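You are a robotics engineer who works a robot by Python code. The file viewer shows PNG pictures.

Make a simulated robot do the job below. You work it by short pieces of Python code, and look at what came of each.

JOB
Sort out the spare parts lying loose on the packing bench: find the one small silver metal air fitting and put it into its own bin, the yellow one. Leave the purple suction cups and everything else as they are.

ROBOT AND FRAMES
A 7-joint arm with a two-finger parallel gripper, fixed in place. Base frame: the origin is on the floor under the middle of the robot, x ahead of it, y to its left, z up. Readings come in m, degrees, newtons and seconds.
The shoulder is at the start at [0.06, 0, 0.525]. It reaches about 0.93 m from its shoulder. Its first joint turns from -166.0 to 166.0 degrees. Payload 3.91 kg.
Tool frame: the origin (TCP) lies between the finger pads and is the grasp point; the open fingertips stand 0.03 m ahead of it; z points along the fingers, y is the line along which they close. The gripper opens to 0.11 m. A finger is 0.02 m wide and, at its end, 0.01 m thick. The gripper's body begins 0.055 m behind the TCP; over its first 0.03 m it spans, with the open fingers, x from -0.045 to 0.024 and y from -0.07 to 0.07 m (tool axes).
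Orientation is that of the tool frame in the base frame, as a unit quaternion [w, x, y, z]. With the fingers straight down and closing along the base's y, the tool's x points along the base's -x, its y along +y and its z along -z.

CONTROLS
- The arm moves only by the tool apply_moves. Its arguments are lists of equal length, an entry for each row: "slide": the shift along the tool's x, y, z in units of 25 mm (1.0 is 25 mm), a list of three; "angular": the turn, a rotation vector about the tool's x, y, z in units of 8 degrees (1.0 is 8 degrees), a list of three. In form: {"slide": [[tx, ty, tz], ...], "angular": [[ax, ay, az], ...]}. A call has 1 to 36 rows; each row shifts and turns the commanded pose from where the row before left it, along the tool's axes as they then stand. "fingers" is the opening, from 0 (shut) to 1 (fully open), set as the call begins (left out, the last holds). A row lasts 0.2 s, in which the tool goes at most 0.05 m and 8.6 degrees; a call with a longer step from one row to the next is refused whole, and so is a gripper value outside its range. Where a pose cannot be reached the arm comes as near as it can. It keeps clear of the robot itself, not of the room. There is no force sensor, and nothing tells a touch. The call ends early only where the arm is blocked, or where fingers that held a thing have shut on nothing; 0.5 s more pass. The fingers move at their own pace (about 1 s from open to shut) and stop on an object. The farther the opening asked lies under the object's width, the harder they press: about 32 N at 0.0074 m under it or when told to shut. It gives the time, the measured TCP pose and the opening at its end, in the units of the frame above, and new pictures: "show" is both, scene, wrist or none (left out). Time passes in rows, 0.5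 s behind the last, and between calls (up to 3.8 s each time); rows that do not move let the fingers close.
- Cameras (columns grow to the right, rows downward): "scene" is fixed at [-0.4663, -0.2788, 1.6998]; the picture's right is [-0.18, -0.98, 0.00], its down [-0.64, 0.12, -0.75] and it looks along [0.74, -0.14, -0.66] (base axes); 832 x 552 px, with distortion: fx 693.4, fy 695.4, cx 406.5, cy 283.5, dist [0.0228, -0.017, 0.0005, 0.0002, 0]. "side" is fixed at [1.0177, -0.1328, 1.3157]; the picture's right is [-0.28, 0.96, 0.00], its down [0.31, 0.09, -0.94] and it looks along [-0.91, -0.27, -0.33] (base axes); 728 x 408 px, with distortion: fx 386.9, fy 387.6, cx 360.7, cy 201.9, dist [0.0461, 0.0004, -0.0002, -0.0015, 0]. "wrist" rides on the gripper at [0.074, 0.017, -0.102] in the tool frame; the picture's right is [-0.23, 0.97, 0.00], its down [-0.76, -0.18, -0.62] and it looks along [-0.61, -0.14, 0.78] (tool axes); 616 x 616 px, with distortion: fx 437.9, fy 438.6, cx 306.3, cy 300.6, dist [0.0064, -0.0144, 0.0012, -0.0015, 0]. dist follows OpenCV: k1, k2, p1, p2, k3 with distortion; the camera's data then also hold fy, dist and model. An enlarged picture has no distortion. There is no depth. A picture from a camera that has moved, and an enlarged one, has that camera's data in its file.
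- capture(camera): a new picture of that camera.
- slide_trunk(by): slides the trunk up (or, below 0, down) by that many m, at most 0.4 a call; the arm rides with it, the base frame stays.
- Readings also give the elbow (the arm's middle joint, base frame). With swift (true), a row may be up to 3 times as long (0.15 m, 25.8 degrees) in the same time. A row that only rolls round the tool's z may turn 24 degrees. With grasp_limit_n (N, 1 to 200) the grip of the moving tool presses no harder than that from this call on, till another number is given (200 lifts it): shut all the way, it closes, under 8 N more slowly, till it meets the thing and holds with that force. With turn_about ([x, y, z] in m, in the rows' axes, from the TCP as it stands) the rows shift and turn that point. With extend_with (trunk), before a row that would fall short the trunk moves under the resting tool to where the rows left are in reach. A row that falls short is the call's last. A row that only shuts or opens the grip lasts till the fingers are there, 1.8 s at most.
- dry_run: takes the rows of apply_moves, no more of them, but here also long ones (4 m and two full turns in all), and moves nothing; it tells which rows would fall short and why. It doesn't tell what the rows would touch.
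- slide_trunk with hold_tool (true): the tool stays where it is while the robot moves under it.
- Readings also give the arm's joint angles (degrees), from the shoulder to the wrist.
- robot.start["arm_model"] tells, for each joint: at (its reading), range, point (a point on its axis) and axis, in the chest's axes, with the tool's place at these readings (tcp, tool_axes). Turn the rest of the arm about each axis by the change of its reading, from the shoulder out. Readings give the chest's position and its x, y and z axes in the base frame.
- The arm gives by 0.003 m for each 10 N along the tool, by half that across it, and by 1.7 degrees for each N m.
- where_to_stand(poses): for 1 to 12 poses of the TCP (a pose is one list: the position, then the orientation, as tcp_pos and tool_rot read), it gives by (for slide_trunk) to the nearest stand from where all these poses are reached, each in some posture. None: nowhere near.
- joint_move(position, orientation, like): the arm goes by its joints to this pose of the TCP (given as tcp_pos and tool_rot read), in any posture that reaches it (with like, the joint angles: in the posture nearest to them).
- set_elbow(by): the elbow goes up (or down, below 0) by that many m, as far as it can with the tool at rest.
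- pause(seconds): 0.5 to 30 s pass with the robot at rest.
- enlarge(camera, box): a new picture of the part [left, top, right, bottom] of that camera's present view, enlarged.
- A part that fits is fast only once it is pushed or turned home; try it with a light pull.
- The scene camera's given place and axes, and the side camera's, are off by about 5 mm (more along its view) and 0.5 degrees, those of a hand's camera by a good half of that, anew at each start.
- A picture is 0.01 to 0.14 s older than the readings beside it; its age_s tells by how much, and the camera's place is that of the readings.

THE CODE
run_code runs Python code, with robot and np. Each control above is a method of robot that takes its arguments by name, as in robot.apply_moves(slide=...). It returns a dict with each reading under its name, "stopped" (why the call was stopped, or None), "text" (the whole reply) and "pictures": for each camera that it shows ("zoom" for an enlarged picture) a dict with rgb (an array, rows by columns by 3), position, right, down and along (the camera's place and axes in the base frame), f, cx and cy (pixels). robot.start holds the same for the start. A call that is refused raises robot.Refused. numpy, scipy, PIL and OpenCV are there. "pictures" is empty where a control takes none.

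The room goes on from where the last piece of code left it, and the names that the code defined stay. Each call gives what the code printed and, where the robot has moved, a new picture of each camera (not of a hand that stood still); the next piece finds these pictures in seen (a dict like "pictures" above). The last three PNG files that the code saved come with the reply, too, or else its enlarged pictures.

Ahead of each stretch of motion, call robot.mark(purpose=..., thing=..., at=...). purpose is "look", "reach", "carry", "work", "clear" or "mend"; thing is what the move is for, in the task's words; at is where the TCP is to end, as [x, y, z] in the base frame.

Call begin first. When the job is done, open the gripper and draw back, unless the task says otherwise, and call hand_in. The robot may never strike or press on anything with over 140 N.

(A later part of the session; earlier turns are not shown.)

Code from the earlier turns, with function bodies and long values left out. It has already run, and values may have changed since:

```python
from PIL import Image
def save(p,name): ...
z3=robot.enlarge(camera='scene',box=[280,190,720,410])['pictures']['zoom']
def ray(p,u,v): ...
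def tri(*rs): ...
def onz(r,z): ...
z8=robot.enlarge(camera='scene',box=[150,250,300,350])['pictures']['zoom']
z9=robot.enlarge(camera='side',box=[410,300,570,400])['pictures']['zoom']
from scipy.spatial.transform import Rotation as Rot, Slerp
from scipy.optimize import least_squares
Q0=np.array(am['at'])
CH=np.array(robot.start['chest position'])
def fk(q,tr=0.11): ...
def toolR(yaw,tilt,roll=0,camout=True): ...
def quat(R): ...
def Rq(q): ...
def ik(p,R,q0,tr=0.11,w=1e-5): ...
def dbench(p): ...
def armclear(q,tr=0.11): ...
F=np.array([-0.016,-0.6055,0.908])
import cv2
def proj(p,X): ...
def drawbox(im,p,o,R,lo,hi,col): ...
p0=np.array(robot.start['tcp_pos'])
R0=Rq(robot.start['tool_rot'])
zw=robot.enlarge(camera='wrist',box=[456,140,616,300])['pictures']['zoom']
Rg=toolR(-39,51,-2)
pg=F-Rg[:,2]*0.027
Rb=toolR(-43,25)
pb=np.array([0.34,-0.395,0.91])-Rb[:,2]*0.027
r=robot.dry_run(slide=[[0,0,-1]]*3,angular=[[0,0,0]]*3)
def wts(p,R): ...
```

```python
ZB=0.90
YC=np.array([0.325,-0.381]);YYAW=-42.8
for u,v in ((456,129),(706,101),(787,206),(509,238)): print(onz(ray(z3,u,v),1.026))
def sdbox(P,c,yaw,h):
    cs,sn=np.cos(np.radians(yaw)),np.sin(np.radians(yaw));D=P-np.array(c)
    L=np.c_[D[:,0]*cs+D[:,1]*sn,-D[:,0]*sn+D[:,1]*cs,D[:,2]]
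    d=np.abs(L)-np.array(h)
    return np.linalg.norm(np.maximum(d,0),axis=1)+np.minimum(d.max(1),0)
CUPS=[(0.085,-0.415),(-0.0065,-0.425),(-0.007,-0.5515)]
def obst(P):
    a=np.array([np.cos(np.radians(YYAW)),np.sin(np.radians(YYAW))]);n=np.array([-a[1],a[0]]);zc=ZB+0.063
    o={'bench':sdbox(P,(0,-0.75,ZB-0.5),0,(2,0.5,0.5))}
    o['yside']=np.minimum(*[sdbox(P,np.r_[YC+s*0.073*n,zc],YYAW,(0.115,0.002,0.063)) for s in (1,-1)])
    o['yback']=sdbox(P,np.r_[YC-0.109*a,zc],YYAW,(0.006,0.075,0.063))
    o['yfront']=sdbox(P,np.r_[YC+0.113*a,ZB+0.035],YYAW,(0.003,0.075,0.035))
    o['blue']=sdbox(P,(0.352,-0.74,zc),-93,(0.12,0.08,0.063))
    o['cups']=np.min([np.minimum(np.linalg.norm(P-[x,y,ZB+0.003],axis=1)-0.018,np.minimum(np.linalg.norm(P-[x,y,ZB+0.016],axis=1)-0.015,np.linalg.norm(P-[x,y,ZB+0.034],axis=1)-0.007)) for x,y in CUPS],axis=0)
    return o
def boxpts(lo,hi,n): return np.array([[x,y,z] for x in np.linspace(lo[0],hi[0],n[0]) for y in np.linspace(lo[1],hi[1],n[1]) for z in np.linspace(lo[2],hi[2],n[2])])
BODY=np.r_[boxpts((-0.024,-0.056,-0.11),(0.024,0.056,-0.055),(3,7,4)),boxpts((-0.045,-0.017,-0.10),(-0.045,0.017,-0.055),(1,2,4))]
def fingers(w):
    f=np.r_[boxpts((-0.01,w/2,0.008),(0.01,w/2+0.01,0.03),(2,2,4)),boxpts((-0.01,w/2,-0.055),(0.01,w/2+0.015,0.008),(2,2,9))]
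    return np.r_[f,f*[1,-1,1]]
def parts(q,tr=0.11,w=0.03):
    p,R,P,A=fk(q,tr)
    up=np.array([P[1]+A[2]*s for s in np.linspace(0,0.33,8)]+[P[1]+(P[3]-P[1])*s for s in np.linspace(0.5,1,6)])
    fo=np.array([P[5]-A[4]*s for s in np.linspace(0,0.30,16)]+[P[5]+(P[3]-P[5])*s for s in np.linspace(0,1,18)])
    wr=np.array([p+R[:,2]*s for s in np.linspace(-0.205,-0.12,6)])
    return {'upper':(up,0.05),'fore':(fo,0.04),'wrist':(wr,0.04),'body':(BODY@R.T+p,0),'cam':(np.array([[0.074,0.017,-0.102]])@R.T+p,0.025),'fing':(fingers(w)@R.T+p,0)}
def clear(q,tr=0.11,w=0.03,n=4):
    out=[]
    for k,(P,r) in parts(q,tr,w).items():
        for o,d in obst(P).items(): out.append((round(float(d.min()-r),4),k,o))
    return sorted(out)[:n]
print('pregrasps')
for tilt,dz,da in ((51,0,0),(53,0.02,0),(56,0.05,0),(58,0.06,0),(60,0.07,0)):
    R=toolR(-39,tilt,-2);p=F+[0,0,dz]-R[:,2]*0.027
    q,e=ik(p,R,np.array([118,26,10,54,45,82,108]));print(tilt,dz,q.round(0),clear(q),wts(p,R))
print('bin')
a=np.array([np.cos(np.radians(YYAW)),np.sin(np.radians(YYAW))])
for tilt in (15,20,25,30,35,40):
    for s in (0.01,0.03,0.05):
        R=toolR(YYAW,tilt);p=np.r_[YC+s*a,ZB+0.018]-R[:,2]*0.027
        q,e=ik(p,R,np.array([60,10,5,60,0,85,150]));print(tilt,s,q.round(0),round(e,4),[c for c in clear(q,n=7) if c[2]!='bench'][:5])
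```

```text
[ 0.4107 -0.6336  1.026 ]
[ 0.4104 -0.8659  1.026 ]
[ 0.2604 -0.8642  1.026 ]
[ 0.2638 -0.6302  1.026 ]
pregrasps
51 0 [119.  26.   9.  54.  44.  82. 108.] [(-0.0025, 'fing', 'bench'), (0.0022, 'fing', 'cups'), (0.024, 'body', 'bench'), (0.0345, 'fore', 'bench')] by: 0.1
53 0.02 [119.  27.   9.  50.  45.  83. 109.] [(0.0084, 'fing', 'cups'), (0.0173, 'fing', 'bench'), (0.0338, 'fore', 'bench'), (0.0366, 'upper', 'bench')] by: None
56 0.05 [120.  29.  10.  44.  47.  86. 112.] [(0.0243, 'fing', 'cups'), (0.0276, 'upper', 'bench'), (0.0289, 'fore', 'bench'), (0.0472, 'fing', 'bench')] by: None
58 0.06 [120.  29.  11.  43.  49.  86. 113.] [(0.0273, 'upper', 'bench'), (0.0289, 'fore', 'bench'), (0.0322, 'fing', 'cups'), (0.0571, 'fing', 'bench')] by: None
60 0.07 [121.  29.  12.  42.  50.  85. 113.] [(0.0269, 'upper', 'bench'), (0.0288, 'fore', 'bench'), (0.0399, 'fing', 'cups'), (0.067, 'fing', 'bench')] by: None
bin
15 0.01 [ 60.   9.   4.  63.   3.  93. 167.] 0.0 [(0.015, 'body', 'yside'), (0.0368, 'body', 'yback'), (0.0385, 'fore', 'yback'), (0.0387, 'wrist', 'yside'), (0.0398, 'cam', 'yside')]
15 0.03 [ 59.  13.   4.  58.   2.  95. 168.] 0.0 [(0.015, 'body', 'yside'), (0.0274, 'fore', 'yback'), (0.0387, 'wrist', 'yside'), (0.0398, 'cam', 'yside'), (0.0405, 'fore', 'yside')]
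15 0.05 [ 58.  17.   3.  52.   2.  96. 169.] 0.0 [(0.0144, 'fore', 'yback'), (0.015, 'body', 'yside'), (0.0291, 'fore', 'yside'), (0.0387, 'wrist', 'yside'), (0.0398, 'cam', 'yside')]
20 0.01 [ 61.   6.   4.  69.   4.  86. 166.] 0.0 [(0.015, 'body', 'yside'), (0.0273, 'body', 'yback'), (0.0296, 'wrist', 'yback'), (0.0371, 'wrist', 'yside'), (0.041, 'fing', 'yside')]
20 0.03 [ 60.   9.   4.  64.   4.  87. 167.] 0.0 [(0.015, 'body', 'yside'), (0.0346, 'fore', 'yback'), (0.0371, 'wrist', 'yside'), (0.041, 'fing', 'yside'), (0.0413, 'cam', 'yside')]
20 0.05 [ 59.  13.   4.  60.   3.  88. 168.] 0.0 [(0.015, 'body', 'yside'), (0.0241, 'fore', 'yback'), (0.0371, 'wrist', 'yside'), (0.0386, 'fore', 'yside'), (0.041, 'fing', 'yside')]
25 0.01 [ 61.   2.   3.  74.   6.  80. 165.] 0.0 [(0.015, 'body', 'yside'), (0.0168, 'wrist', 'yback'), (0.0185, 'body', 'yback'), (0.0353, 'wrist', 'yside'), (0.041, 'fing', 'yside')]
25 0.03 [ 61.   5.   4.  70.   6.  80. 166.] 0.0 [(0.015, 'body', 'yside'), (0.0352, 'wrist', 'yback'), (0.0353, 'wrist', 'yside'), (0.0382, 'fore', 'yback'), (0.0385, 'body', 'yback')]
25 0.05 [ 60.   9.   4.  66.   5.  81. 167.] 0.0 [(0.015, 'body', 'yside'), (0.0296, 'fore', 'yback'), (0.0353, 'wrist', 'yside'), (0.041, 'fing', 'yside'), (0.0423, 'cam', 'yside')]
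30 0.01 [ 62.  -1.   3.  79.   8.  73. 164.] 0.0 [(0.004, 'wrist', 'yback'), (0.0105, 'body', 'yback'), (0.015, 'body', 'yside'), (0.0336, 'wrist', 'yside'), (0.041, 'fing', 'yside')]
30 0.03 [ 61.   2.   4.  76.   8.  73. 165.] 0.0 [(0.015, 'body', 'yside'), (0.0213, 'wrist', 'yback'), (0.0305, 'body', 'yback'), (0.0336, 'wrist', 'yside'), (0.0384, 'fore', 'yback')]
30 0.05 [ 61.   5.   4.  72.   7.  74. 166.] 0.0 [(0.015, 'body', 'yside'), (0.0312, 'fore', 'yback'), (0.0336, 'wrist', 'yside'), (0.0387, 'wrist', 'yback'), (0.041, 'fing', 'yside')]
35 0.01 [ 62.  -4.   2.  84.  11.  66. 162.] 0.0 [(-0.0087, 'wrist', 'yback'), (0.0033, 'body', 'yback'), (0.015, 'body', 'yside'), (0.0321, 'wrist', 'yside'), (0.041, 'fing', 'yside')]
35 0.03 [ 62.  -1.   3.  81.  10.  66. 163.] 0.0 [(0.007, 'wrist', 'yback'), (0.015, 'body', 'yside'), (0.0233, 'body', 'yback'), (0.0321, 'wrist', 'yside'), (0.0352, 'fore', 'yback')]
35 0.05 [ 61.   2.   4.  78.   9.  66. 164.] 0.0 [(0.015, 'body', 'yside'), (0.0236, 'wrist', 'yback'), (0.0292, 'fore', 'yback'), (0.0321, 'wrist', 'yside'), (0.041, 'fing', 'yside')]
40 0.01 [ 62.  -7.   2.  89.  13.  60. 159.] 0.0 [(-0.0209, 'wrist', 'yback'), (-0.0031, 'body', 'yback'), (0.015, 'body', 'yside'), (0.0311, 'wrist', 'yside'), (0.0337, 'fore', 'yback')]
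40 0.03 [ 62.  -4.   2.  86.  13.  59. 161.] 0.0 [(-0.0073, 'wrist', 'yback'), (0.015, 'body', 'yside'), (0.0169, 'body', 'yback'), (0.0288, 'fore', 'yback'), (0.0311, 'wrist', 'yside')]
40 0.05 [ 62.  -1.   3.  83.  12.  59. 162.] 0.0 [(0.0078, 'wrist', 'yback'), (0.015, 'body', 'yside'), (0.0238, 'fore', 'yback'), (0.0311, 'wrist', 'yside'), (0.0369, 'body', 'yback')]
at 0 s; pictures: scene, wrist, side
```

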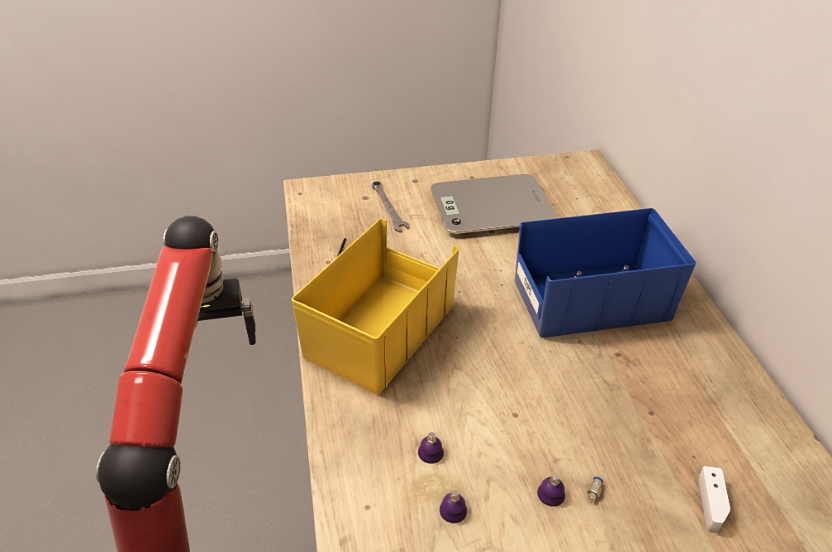

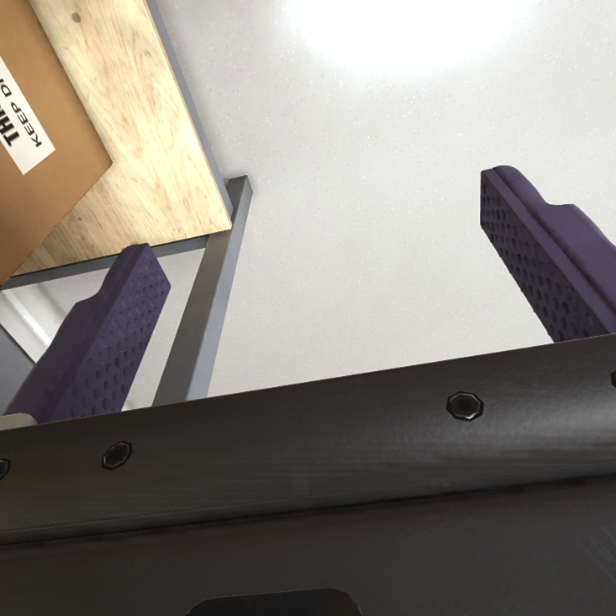

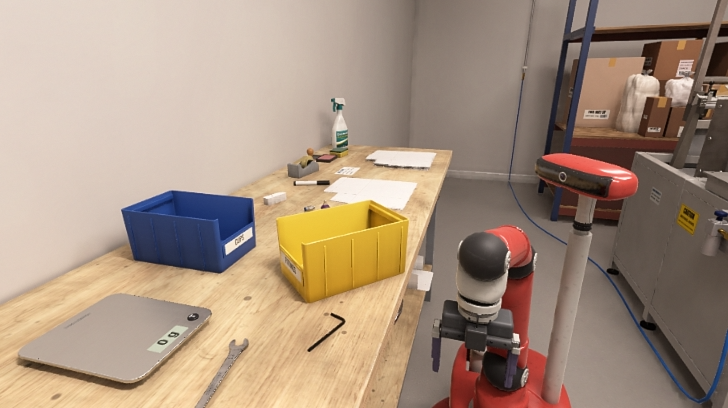

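```python
S=np.array([0.06,0,0])
def turned(p,R,ang):
    T=Rot.from_euler('z',ang,degrees=True).as_matrix();return T@(p-S)+S,T@R
for yaw,tilt,roll,dz in ((-39,51,-2,0),(-39,49,-2,0),(-39,47,-2,0),(-39,53,-2,0.02),(-39,56,-2,0.02),(-39,56,-2,0.05),(-39,62,-2,0.05),(-39,66,-2,0.05),(-46,58,-2,0.05),(-90,45,0,0),(-90,60,0,0),(-110,60,0,0),(-110,60,0,0.05),(-110,70,0,0.1)):
    R=toolR(yaw,tilt,roll);p=F+[0,0,dz]-R[:,2]*0.027
    out=[]
    for tr in (0,0.05,0.1):
        q,e=ik(p,R,np.array([118,26,10,54,45,82,108]),tr);out.append((int(q[3]),[c[0] for c in clear(q,tr,n=20) if c[1] in('upper','fore') and c[2]=='bench'][0]))
    print(yaw,tilt,dz,wts(p,R),'| turned',wts(*turned(p,R,115)),out)
```

```text
-39 51 0 by: 0.1 | turned by: 0.1 [(12, -0.0873), (29, -0.041), (50, 0.0238)]
-39 49 0 by: None | turned by: None [(12, -0.0868), (23, -0.0523), (48, 0.0204)]
-39 47 0 by: None | turned by: None [(12, -0.0865), (12, -0.0741), (45, 0.0161)]
-39 53 0.02 by: None | turned by: None [(12, -0.0817), (15, -0.0634), (46, 0.0216)]
-39 56 0.02 by: 0.1 | turned by: 0.1 [(12, -0.0827), (29, -0.0403), (50, 0.0263)]
-39 56 0.05 by: None | turned by: None [(12, -0.0739), (12, -0.062), (39, 0.0137)]
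-39 62 0.05 by: None | turned by: None [(12, -0.0764), (23, -0.0464), (48, 0.0278)]
-39 66 0.05 by: 0.1 | turned by: 0.1 [(12, -0.0786), (34, -0.0317), (53, 0.032)]
-46 58 0.05 by: 0.1 | turned by: 0.1 [(12, -0.0706), (30, -0.0252), (52, 0.045)]
-90 45 0 by: 0.1 | turned by: 0.1 [(37, -0.0212), (57, 0.0364), (70, 0.0784)]
-90 60 0 by: 0.1 | turned by: 0.1 [(65, 0.0153), (77, 0.0451), (87, 0.0713)]
-110 60 0 by: 0.1 | turned by: 0.1 [(64, -0.0179), (76, 0.0146), (86, 0.0338)]
-110 60 0.05 by: 0.1 | turned by: 0.1 [(48, -0.0291), (64, 0.0247), (76, 0.061)]
-110 70 0.1 by: 0.1 | turned by: 0.1 [(47, -0.0173), (64, 0.0383), (77, 0.0586)]
at 0 s; pictures: scene, wrist, side
```

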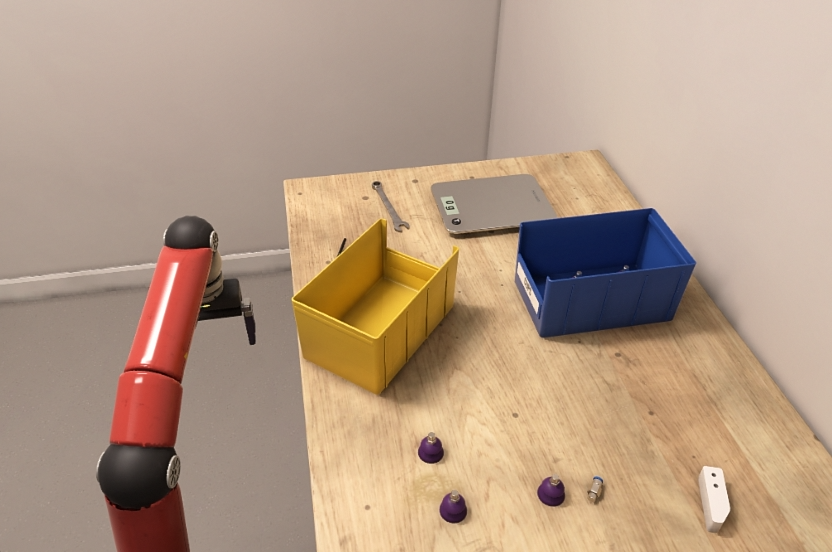

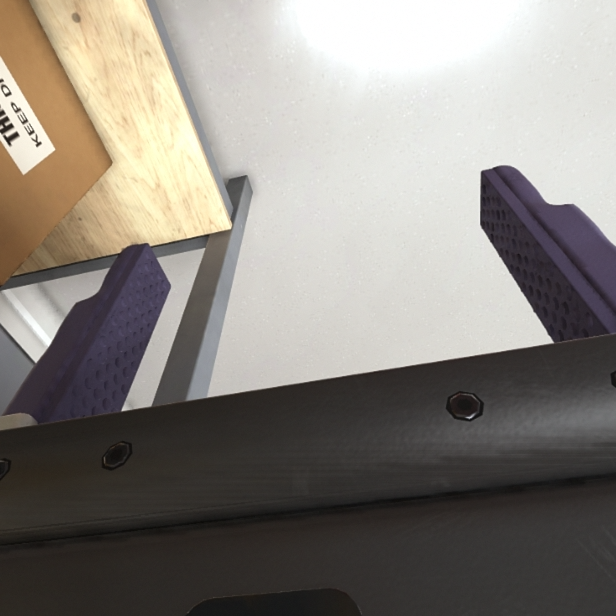

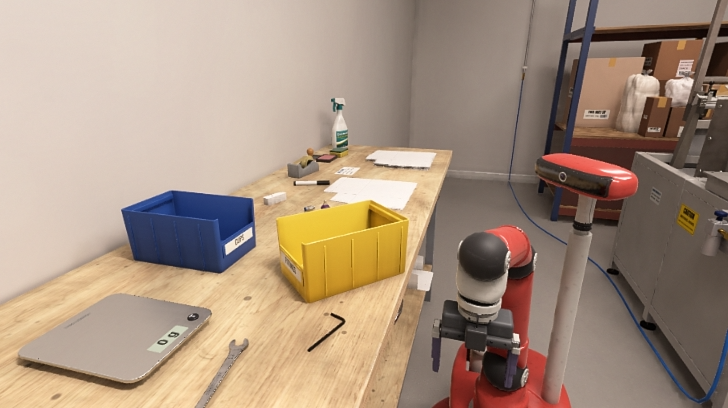

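```python
import time
def bez(C,t):
    from math import comb
    n=len(C)-1;return sum(comb(n,i)*(t**i)*((1-t)**(n-i))*np.array(C[i]) for i in range(n+1))
def clearvec(q,tr,w):
    return np.array([d.min()-r for k,(P,r) in parts(q,tr,w).items() for o,d in obst(P).items()])
Rp=toolR(-42,60,-2);pp=F+[0,0,0.05]-Rp[:,2]*0.027
qp,e=ik(pp,Rp,np.array([118,26,10,54,45,82,108]));print(qp,clear(qp))
def mk(x): 
    return [Q0,Q0+(qp-Q0)/3+x[:7],Q0+(qp-Q0)*2/3+x[7:],qp]
TS=np.linspace(0,1,22)
def cost(x):
    C=mk(x);Q=[bez(C,t) for t in TS];r=[];PP=[]
    for t,q in zip(TS,Q):
        r.append(30*np.minimum(clearvec(q,0.11,0.11 if t<0.15 else 0.05)-0.04,0))
        r.append(0.05*np.maximum([q[5]-108,45-q[3]],0));PP.append(fk(q)[0])
    PP=np.array(PP)
    return np.r_[np.concatenate(r),3*np.diff(PP,axis=0).ravel(),0.002*x]
t0=time.time()
x0=np.zeros(14);x0[[1,8]]=-15;x0[[5,12]]=-20;x0[0]=-15
s=least_squares(cost,x0,diff_step=None,max_nfev=15,x_scale=10);print(time.time()-t0,s.x.round(0))
C1=mk(s.x)
for t in np.linspace(0,1,15):
    q=bez(C1,t);p,R,_,_=fk(q);print(q.round(0),p,round(np.degrees(np.arccos(-R[2,2]))),clear(q,w=0.11 if t<0.15 else 0.05,n=1))
```

```text
[121.3817  24.6246  10.6306  53.0063  51.1604  79.3134 109.233 ] [(0.0228, 'fing', 'cups'), (0.0464, 'fore', 'bench'), (0.047, 'fing', 'bench'), (0.0538, 'upper', 'bench')]
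5.694996356964111 [  3. -28.  -8. -16.  16.  -4.   7.   7. -18. -13.  -8.  -3.  10.   7.]
code10:25: RuntimeWarning: invalid value encountered in arccos
  q=bez(C1,t);p,R,_,_=fk(q);print(q.round(0),p,round(np.degrees(np.arccos(-R[2,2]))),clear(q,w=0.11 if t<0.15 else 0.05,n=1))
Traceback (most recent call last):
  File "code10", line 25, in <module>
    q=bez(C1,t);p,R,_,_=fk(q);print(q.round(0),p,round(np.degrees(np.arccos(-R[2,2]))),clear(q,w=0.11 if t<0.15 else 0.05,n=1))
                                                 ~~~~~^^^^^^^^^^^^^^^^^^^^^^^^^^^^^^^^
ValueError: cannot convert float NaN to integer
at 0 s; pictures: none, as the robot has not moved
```

```python
def tiltof(R): return round(float(np.degrees(np.arccos(np.clip(-R[2,2],-1,1)))),1)
for t in np.linspace(0,1,21):
    q=bez(C1,t);p,R,_,_=fk(q);print(q.round(0),p,tiltof(R),clear(q,w=0.11 if t<0.15 else 0.05,n=1))
```

```text
[ 26.   5.  12.  67.  -1. 108. -15.] [ 0.4342 -0.1046  0.9423] 0.0 [(0.0813, 'fing', 'bench')]
[ 31.   2.  11.  64.   4. 106.  -7.] [ 0.4204 -0.125   0.9792] 8.7 [(0.0767, 'fing', 'bench')]
[ 37.  -0.  10.  62.   8. 104.  -0.] [ 0.4042 -0.1447  1.0122] 16.1 [(0.0773, 'fing', 'yside')]
[ 42.  -2.   8.  59.  12. 103.   7.] [ 0.3866 -0.164   1.0409] 22.5 [(0.075, 'body', 'yback')]
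[ 47.  -3.   7.  57.  15. 101.  13.] [ 0.3682 -0.183   1.0651] 27.9 [(0.0668, 'fing', 'yside')]
[ 52.  -4.   6.  56.  18. 100.  20.] [ 0.3498 -0.2022  1.0848] 32.4 [(0.0521, 'fing', 'yside')]
[57. -5.  5. 54. 21. 99. 27.] [ 0.3314 -0.2222  1.1002] 36.1 [(0.042, 'fing', 'yside')]
[63. -5.  5. 53. 24. 98. 33.] [ 0.3131 -0.2433  1.1115] 39.1 [(0.0405, 'fing', 'yback')]
[68. -4.  4. 52. 26. 98. 40.] [ 0.2947 -0.2659  1.119 ] 41.4 [(0.0465, 'fing', 'yback')]
[73. -4.  4. 51. 28. 97. 46.] [ 0.2757 -0.2901  1.1229] 43.1 [(0.0501, 'fing', 'yback')]
[78. -2.  3. 51. 30. 96. 52.] [ 0.2557 -0.316   1.1233] 44.5 [(0.0508, 'fing', 'yback')]
[82. -1.  3. 51. 32. 95. 59.] [ 0.2343 -0.3434  1.1204] 45.5 [(0.0489, 'fing', 'yback')]
[87.  1.  3. 50. 34. 94. 65.] [ 0.2111 -0.3719  1.1143] 46.4 [(0.0413, 'fing', 'yside')]
[92.  3.  3. 50. 36. 93. 71.] [ 0.1861 -0.4012  1.1051] 47.1 [(0.0392, 'fing', 'yside')]
[97.  5.  4. 50. 37. 92. 76.] [ 0.159  -0.4307  1.093 ] 47.9 [(0.0555, 'fing', 'yside')]
[101.   8.   4.  51.  39.  90.  82.] [ 0.1299 -0.4599  1.078 ] 48.9 [(0.0867, 'fing', 'yside')]
[105.  11.   5.  51.  41.  89.  88.] [ 0.0992 -0.4884  1.0605] 50.1 [(0.1, 'fing', 'cups')]
[110.  14.   6.  51.  43.  87.  93.] [ 0.0671 -0.5159  1.0407] 51.8 [(0.0993, 'fing', 'cups')]
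[114.  17.   7.  52.  46.  85.  99.] [ 0.0341 -0.542   1.0189] 53.9 [(0.0765, 'fing', 'cups')]
[118.  21.   9.  52.  48.  82. 104.] [ 0.0006 -0.5665  0.9957] 56.7 [(0.041, 'fing', 'cups')]
[121.  25.  11.  53.  51.  79. 109.] [-0.0331 -0.5895  0.9715] 60.0 [(0.0185, 'fing', 'cups')]
at 0 s; pictures: none, as the robot has not moved
```

```python
def rows(p,R,poses):
    sl=[];an=[]
    for p2,R2 in poses:
        sl.append([float(v) for v in R.T@(p2-p)/0.025]);an.append([float(v) for v in np.degrees(Rot.from_matrix(R.T@R2).as_rotvec())/8]);p,R=p2,R2
    print('rows',len(sl),'max step',max(np.linalg.norm(sl,axis=1))*0.025,max(np.linalg.norm(an,axis=1))*8)
    return dict(slide=sl,angular=an)
def ease(n,ramp=3):
    v=np.array([min(1,(i+1)/(ramp+1),(n-i)/(ramp+1)) for i in range(n)]);return np.cumsum(v)/v.sum()
def ortho(R): return Rot.from_matrix(R).as_matrix()
robot.mark(purpose='reach',thing='silver metal air fitting',at=[float(v) for v in pg])
st=robot.slide_trunk(by=0.11);print(st['text'])
def cur(st): return np.array(st['tcp_pos']),Rq(st['tool_rot'])
pc,Rc=cur(st);off=pc-fk(Q0)[0]
poses1=[(fk(bez(C1,t))[0]+off*(1-t),ortho(fk(bez(C1,t))[1])) for t in ease(24)]
r1=rows(pc,Rc,poses1);print(robot.dry_run(**r1)['text'])
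```

```text
time_s: 1.8
tcp_pos: [0.4346, -0.1041, 0.9396]
tool_rot: [0.0, 0.0, 1.0, 0.001]
width: 0.11
joint angles: [25.7, 5.1, 11.3, 67.3, -1.1, 107.7, -14.7]
elbow: [0.1294, -0.0255, 1.0033]
trunk travel left (down, up): [-0.19, 0.0]
chest position: [0.0015, 0.0003, 0.6347]
chest axes: [[1.0, 0.0, -0.0013], [0.0, 1.0, -0.0005], [0.0013, 0.0005, 1.0]]
rows 24 max step 0.04527199332248357 12.884870371211012
every row is in reach
at 2 s; pictures: scene, wrist, side
```

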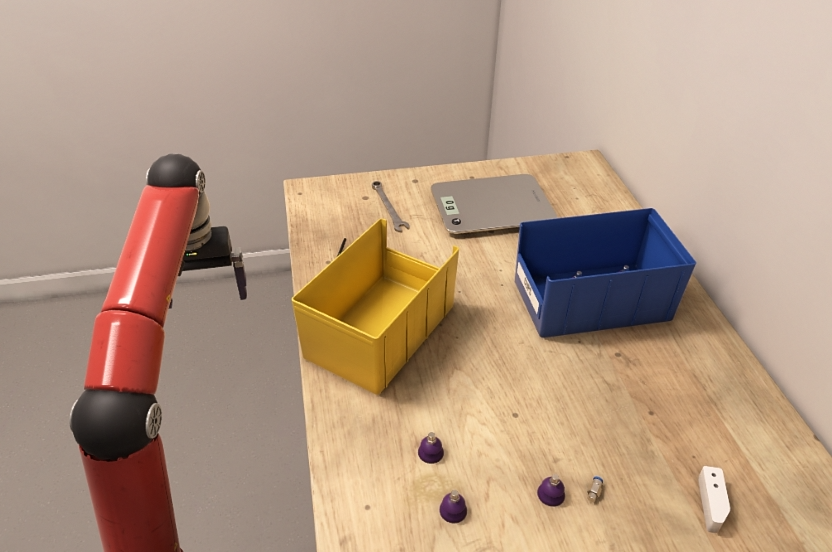

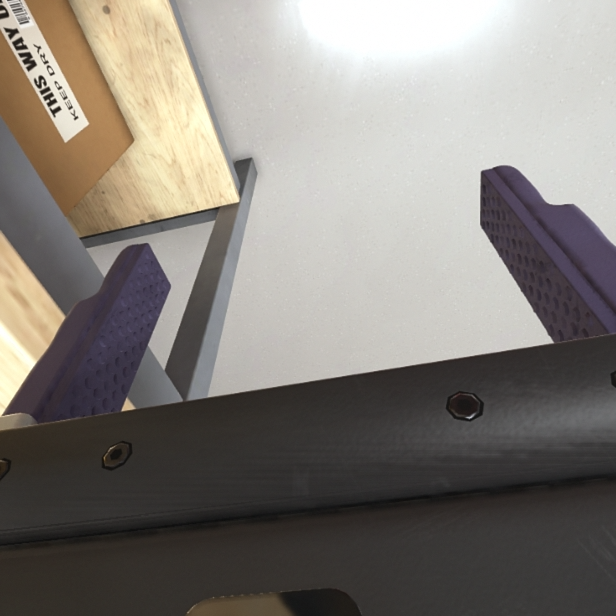

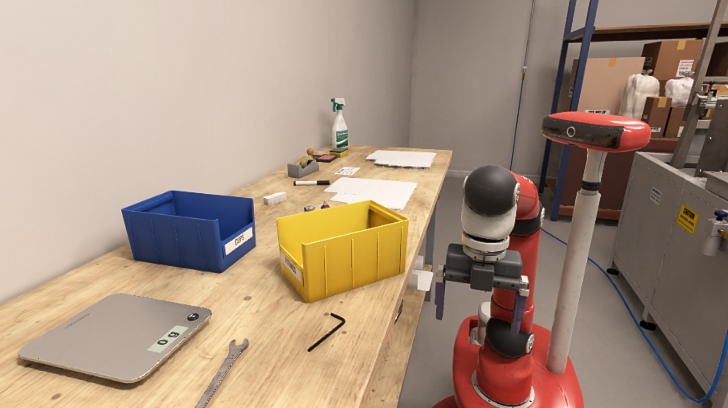

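```python
def retime(fn,t0,t1,vmax=0.042,wmax=8.3,ramp=2):
    T=np.linspace(t0,t1,200);PS=[fn(t) for t in T]
    d=[max(np.linalg.norm(b[0]-a[0])/vmax,np.degrees(Rot.from_matrix(a[1].T@b[1]).magnitude())/wmax) for a,b in zip(PS,PS[1:])]
    c=np.r_[0,np.cumsum(d)];n=int(np.ceil(c[-1]))+ramp
    return [fn(t) for t in np.interp(ease(n,ramp)*c[-1],c,T)]
w0=robot.start['pictures']['wrist']
def wristcam(p,R):
    c=dict(w0);T=R@R0.T;c['position']=p+T@(w0['position']-p0)
    for k in('right','down','along'):c[k]=T@w0[k]
    return c
fn1=lambda t:(fk(bez(C1,t))[0]+off*(1-t),ortho(fk(bez(C1,t))[1]))
BC=np.array([[0.2915,-0.2494,1.026],[0.1905,-0.357,1.026],[0.358,-0.512,1.026],[0.4586,-0.4046,1.026]])
for t in (0.55,0.6,0.65,0.7,0.75,0.8,0.85,0.9,1):
    c=wristcam(*fn1(t));print(t,proj(c,F).round(0),proj(c,BC).round(0).tolist())
r1=rows(pc,Rc,retime(fn1,0,0.85));print(robot.dry_run(**r1)['text'])
s1=robot.enlarge(camera='scene',box=[170,215,310,308])['pictures']['zoom']
s2=robot.enlarge(camera='side',box=[405,250,565,340])['pictures']['zoom']
st1=st
```

```text
0.55 [[212. 540.]] [[-20.0, -101.0], [143.0, 323.0], [428.0, 177.0], [427.0, -79.0]]
0.6 [[270. 522.]] [[-141.0, -175.0], [129.0, 282.0], [433.0, 94.0], [380.0, -208.0]]
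0.65 [[321. 502.]] [[-198.0, -141.0], [86.0, 235.0], [415.0, -6.0], [288.0, -334.0]]
0.7 [[365. 479.]] [[340.0, 333.0], [3.0, 184.0], [363.0, -119.0], [163.0, -377.0]]
0.75 [[401. 452.]] [[3102.0, 1835.0], [-128.0, 136.0], [264.0, -233.0], [109.0, -171.0]]
0.8 [[427. 421.]] [[9173.0, 3865.0], [-290.0, 111.0], [123.0, -311.0], [317.0, 331.0]]
0.85 [[438. 387.]] [[13406.0, 3859.0], [-377.0, 140.0], [-26.0, -307.0], [627.0, 662.0]]
0.9 [[429. 349.]] [[10700.0, 1879.0], [-229.0, 226.0], [-140.0, -229.0], [511.0, 469.0]]
1 [[326. 286.]] [[1956.0, 176.0], [68.0, 316.0], [-307.0, -40.0], [-272.0, 101.0]]
rows 26 max step 0.035685283092347884 8.031917849361102
every row is in reach
at 2 s; pictures: scene, wrist, side, 064_zoom.png, 065_zoom.png
```

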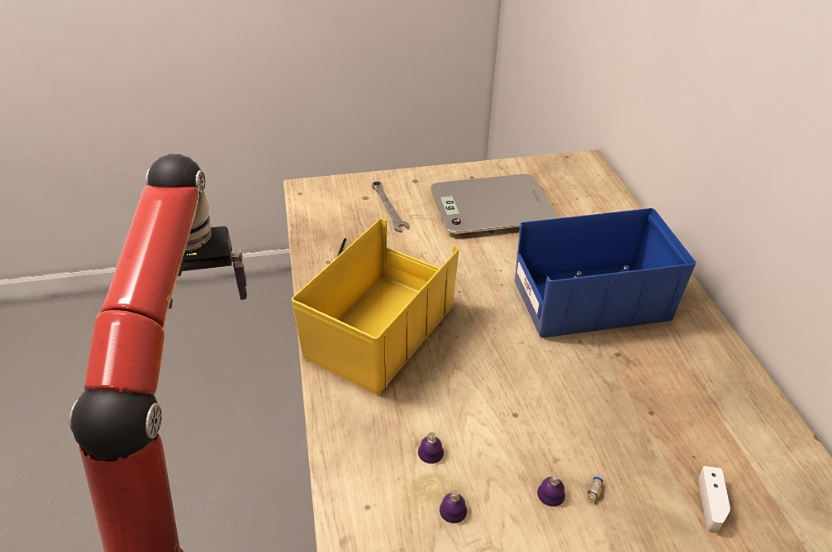

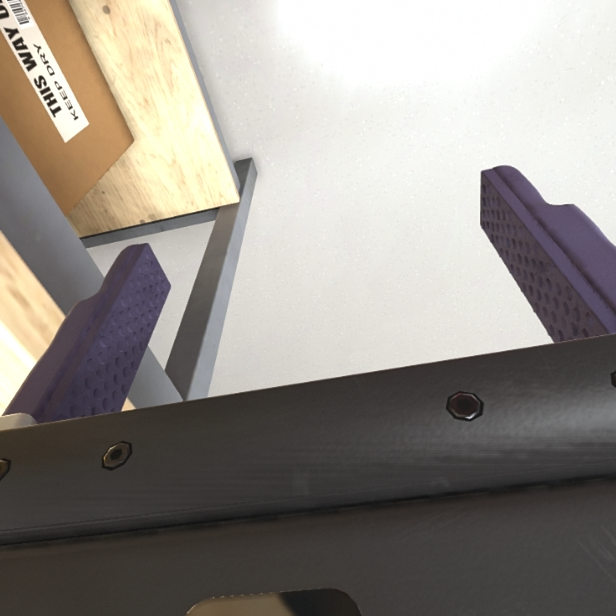

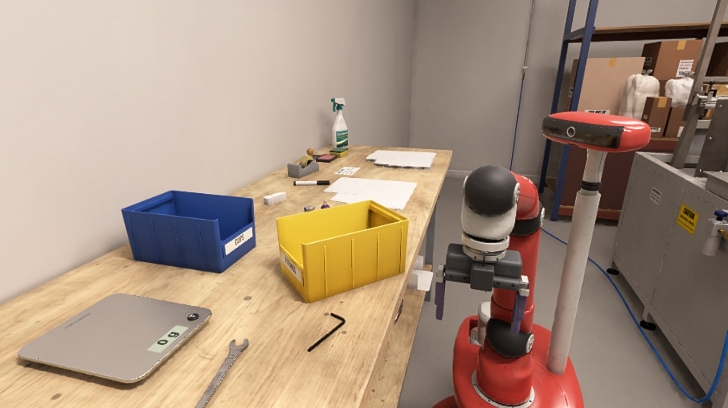

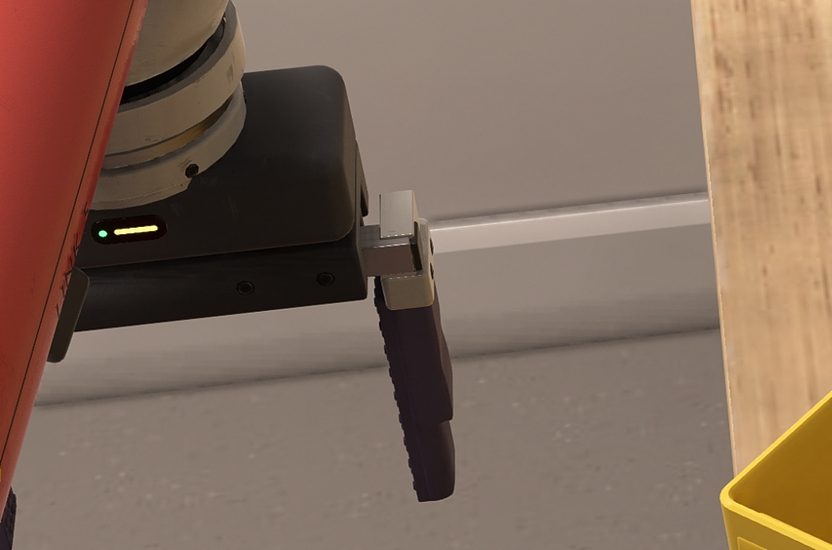

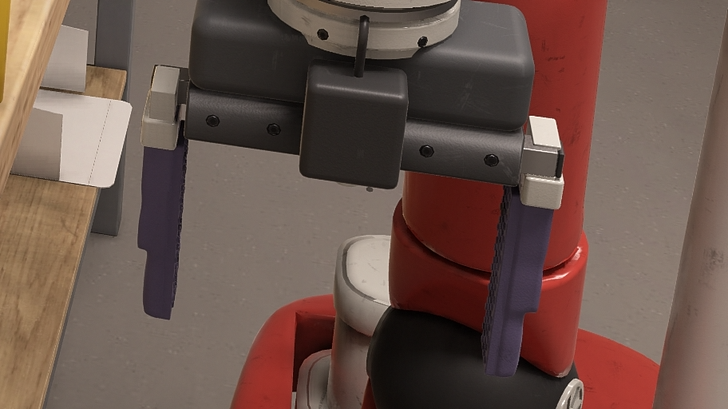

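```python
r1=rows(pc,Rc,retime(fn1,0,0.91))
st=robot.apply_moves(fingers=0.03/0.11,**r1);print(st['text']);st2=st
w2=robot.capture(camera='wrist')['pictures']['wrist']
print(clear(np.array(st['joint angles']),st['chest position'][2]-CH[2]))
```

```text
rows 27 max step 0.03709409096170815 8.2148598073744
time_s: 8.3
tcp_pos: [0.0259, -0.5479, 1.0172]
tool_rot: [0.234, 0.874, -0.164, 0.393]
width: 0.0298
joint angles: [87.3, 20.9, -38.8, 50.8, 66.7, 92.9, 94.8]
elbow: [0.0456, -0.1648, 0.9759]
joints allow a turn about the tool's z of: [70.0, -270.0]
trunk travel left (down, up): [-0.19, 0.0]
chest position: [-0.0004, -0.0007, 0.6343]
chest axes: [[1.0, 0.0, 0.0009], [0.0, 1.0, 0.0014], [-0.0009, -0.0014, 1.0]]
[(0.0614, 'upper', 'bench'), (0.0684, 'fore', 'bench'), (0.071, 'fing', 'cups'), (0.0865, 'body', 'cups')]
at 8 s; pictures: scene, wrist, side
```

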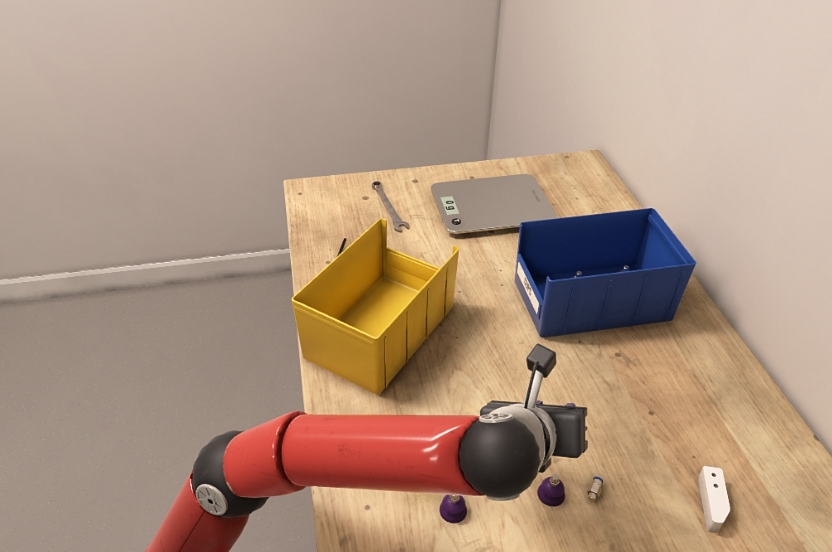

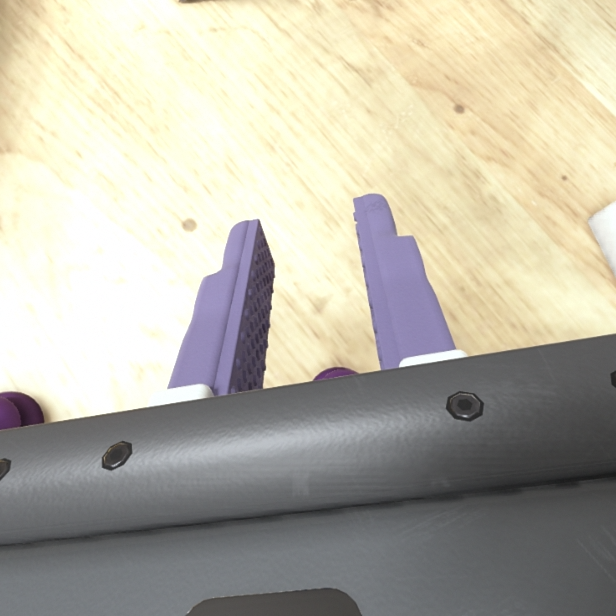

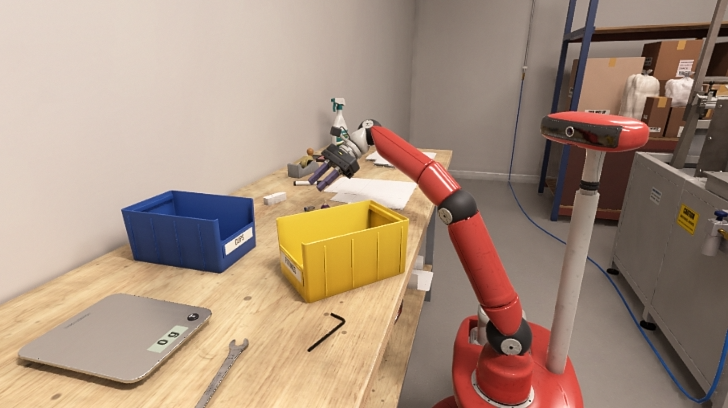

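```python
qc=np.array(st['joint angles']);TR=st['chest position'][2]-CH[2]
print(fk(qc,TR)[0],st['tcp_pos'])
def ik3(p,R,j3,q0,tr):
    def f(q):
        pp_,RR,P,A=fk(q,tr);return np.r_[pp_-p,0.3*Rot.from_matrix(RR@R.T).as_rotvec(),1e-3*(q[2]-j3)]
    return least_squares(f,q0).x
Rp=toolR(-40,59,-2);pp=F+[0,0,0.055]-Rp[:,2]*0.027
qp=ik3(pp,Rp,14,qp,TR);print(qp)
for t in np.linspace(0,1,9):
    q=qc+(qp-qc)*t;p,R,_,_=fk(q,TR);print(p,tiltof(R),clear(q,TR,n=2))
s3=robot.enlarge(camera='scene',box=[470,335,680,475])['pictures']['zoom']
s4=robot.enlarge(camera='side',box=[255,140,395,219])['pictures']['zoom']
s5=robot.enlarge(camera='wrist',box=[170,90,480,400])['pictures']['zoom']
```

```text
[ 0.0287 -0.546   1.0189] [0.0259, -0.5479, 1.0172]
[122.4639  27.3017  14.      47.2203  48.0339  82.4781 111.5555]
[ 0.0287 -0.546   1.0189] 54.6 [(0.0614, 'upper', 'bench'), (0.0684, 'fore', 'bench')]
[ 0.023  -0.5559  1.0075] 54.3 [(0.0558, 'upper', 'bench'), (0.0596, 'fing', 'cups')]
[ 0.0167 -0.5645  0.9976] 54.3 [(0.0493, 'fing', 'cups'), (0.0509, 'upper', 'bench')]
[ 0.0098 -0.572   0.9892] 54.5 [(0.0409, 'fing', 'cups'), (0.0469, 'upper', 'bench')]
[ 0.0023 -0.5782  0.9826] 55.0 [(0.0336, 'fing', 'cups'), (0.0438, 'upper', 'bench')]
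[-0.0057 -0.5831  0.978 ] 55.6 [(0.0279, 'fing', 'cups'), (0.0411, 'upper', 'bench')]
[-0.0143 -0.5868  0.9754] 56.6 [(0.0243, 'fing', 'cups'), (0.039, 'upper', 'bench')]
[-0.0235 -0.5892  0.975 ] 57.7 [(0.024, 'fing', 'cups'), (0.037, 'fore', 'bench')]
[-0.0334 -0.5903  0.9769] 59.0 [(0.0274, 'fing', 'cups'), (0.0358, 'fore', 'bench')]
at 8 s; pictures: 070_zoom.png, 071_zoom.png, 072_zoom.png
```

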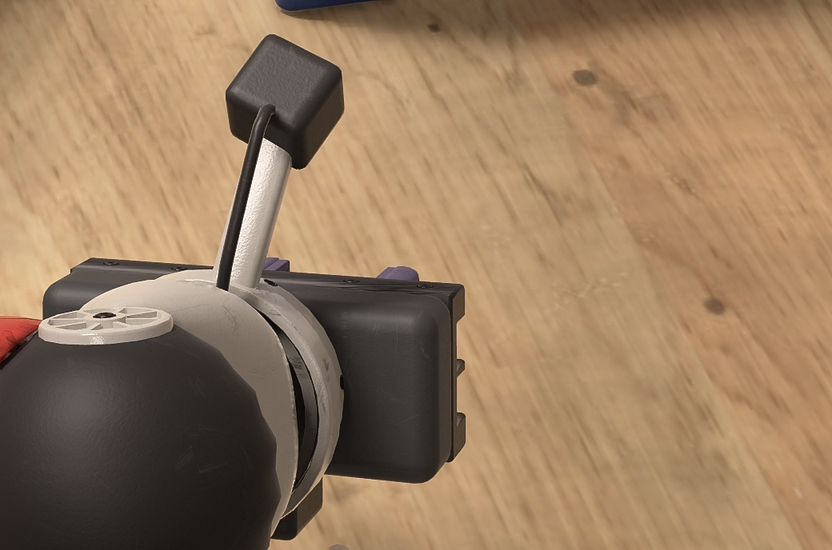

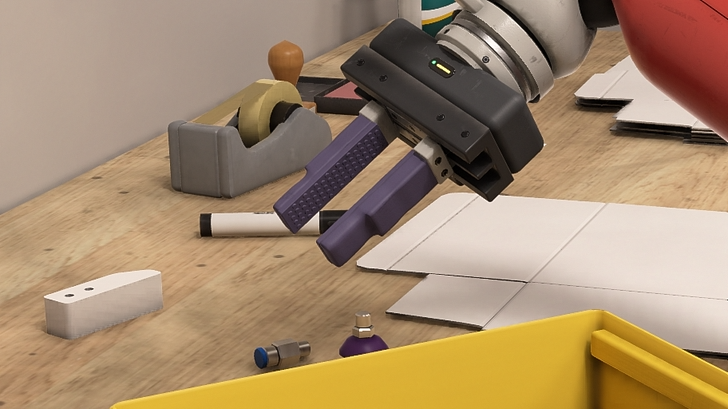

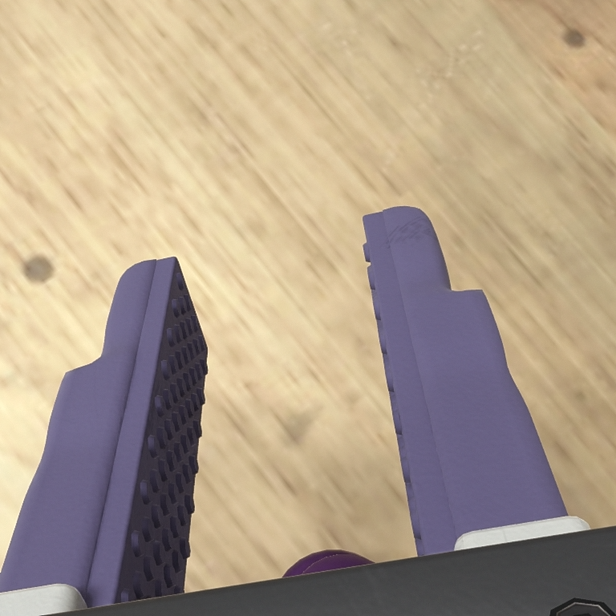

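```python
Rp=toolR(-40,60,-2);pp=F+[0,0,0.055]-Rp[:,2]*0.027
qp=ik3(pp,Rp,16,qp,TR)
st=robot.joint_move(position=[float(v) for v in pp],orientation=quat(Rp),like=[float(v) for v in qp]);print(st['text']);st3=st
print(pp,clear(np.array(st['joint angles']),st['chest position'][2]-CH[2]))
w3=robot.capture(camera='wrist')['pictures']['wrist']
s6=robot.enlarge(camera='scene',box=[510,420,670,526])['pictures']['zoom']
s7=robot.enlarge(camera='side',box=[255,150,376,218])['pictures']['zoom']
s8=robot.enlarge(camera='wrist',box=[190,170,420,400])['pictures']['zoom']
```

```text
time_s: 10.3
tcp_pos: [-0.0333, -0.5911, 0.9772]
tool_rot: [0.185, 0.817, -0.287, 0.465]
width: 0.0298
joint angles: [122.8, 26.5, 13.9, 49.0, 49.5, 81.7, 110.2]
elbow: [-0.0411, -0.1729, 0.9568]
trunk travel left (down, up): [-0.19, 0.0]
chest position: [-0.0023, -0.0004, 0.6345]
chest axes: [[1.0, 0.0, 0.0016], [0.0, 1.0, 0.0017], [-0.0016, -0.0017, 1.0]]
[-0.0336 -0.5901  0.9765] [(0.0271, 'fing', 'cups'), (0.0394, 'fore', 'bench'), (0.0436, 'upper', 'bench'), (0.0531, 'fing', 'bench')]
at 10 s; pictures: scene, wrist, side, 075_zoom.png, 076_zoom.png, 077_zoom.png
```

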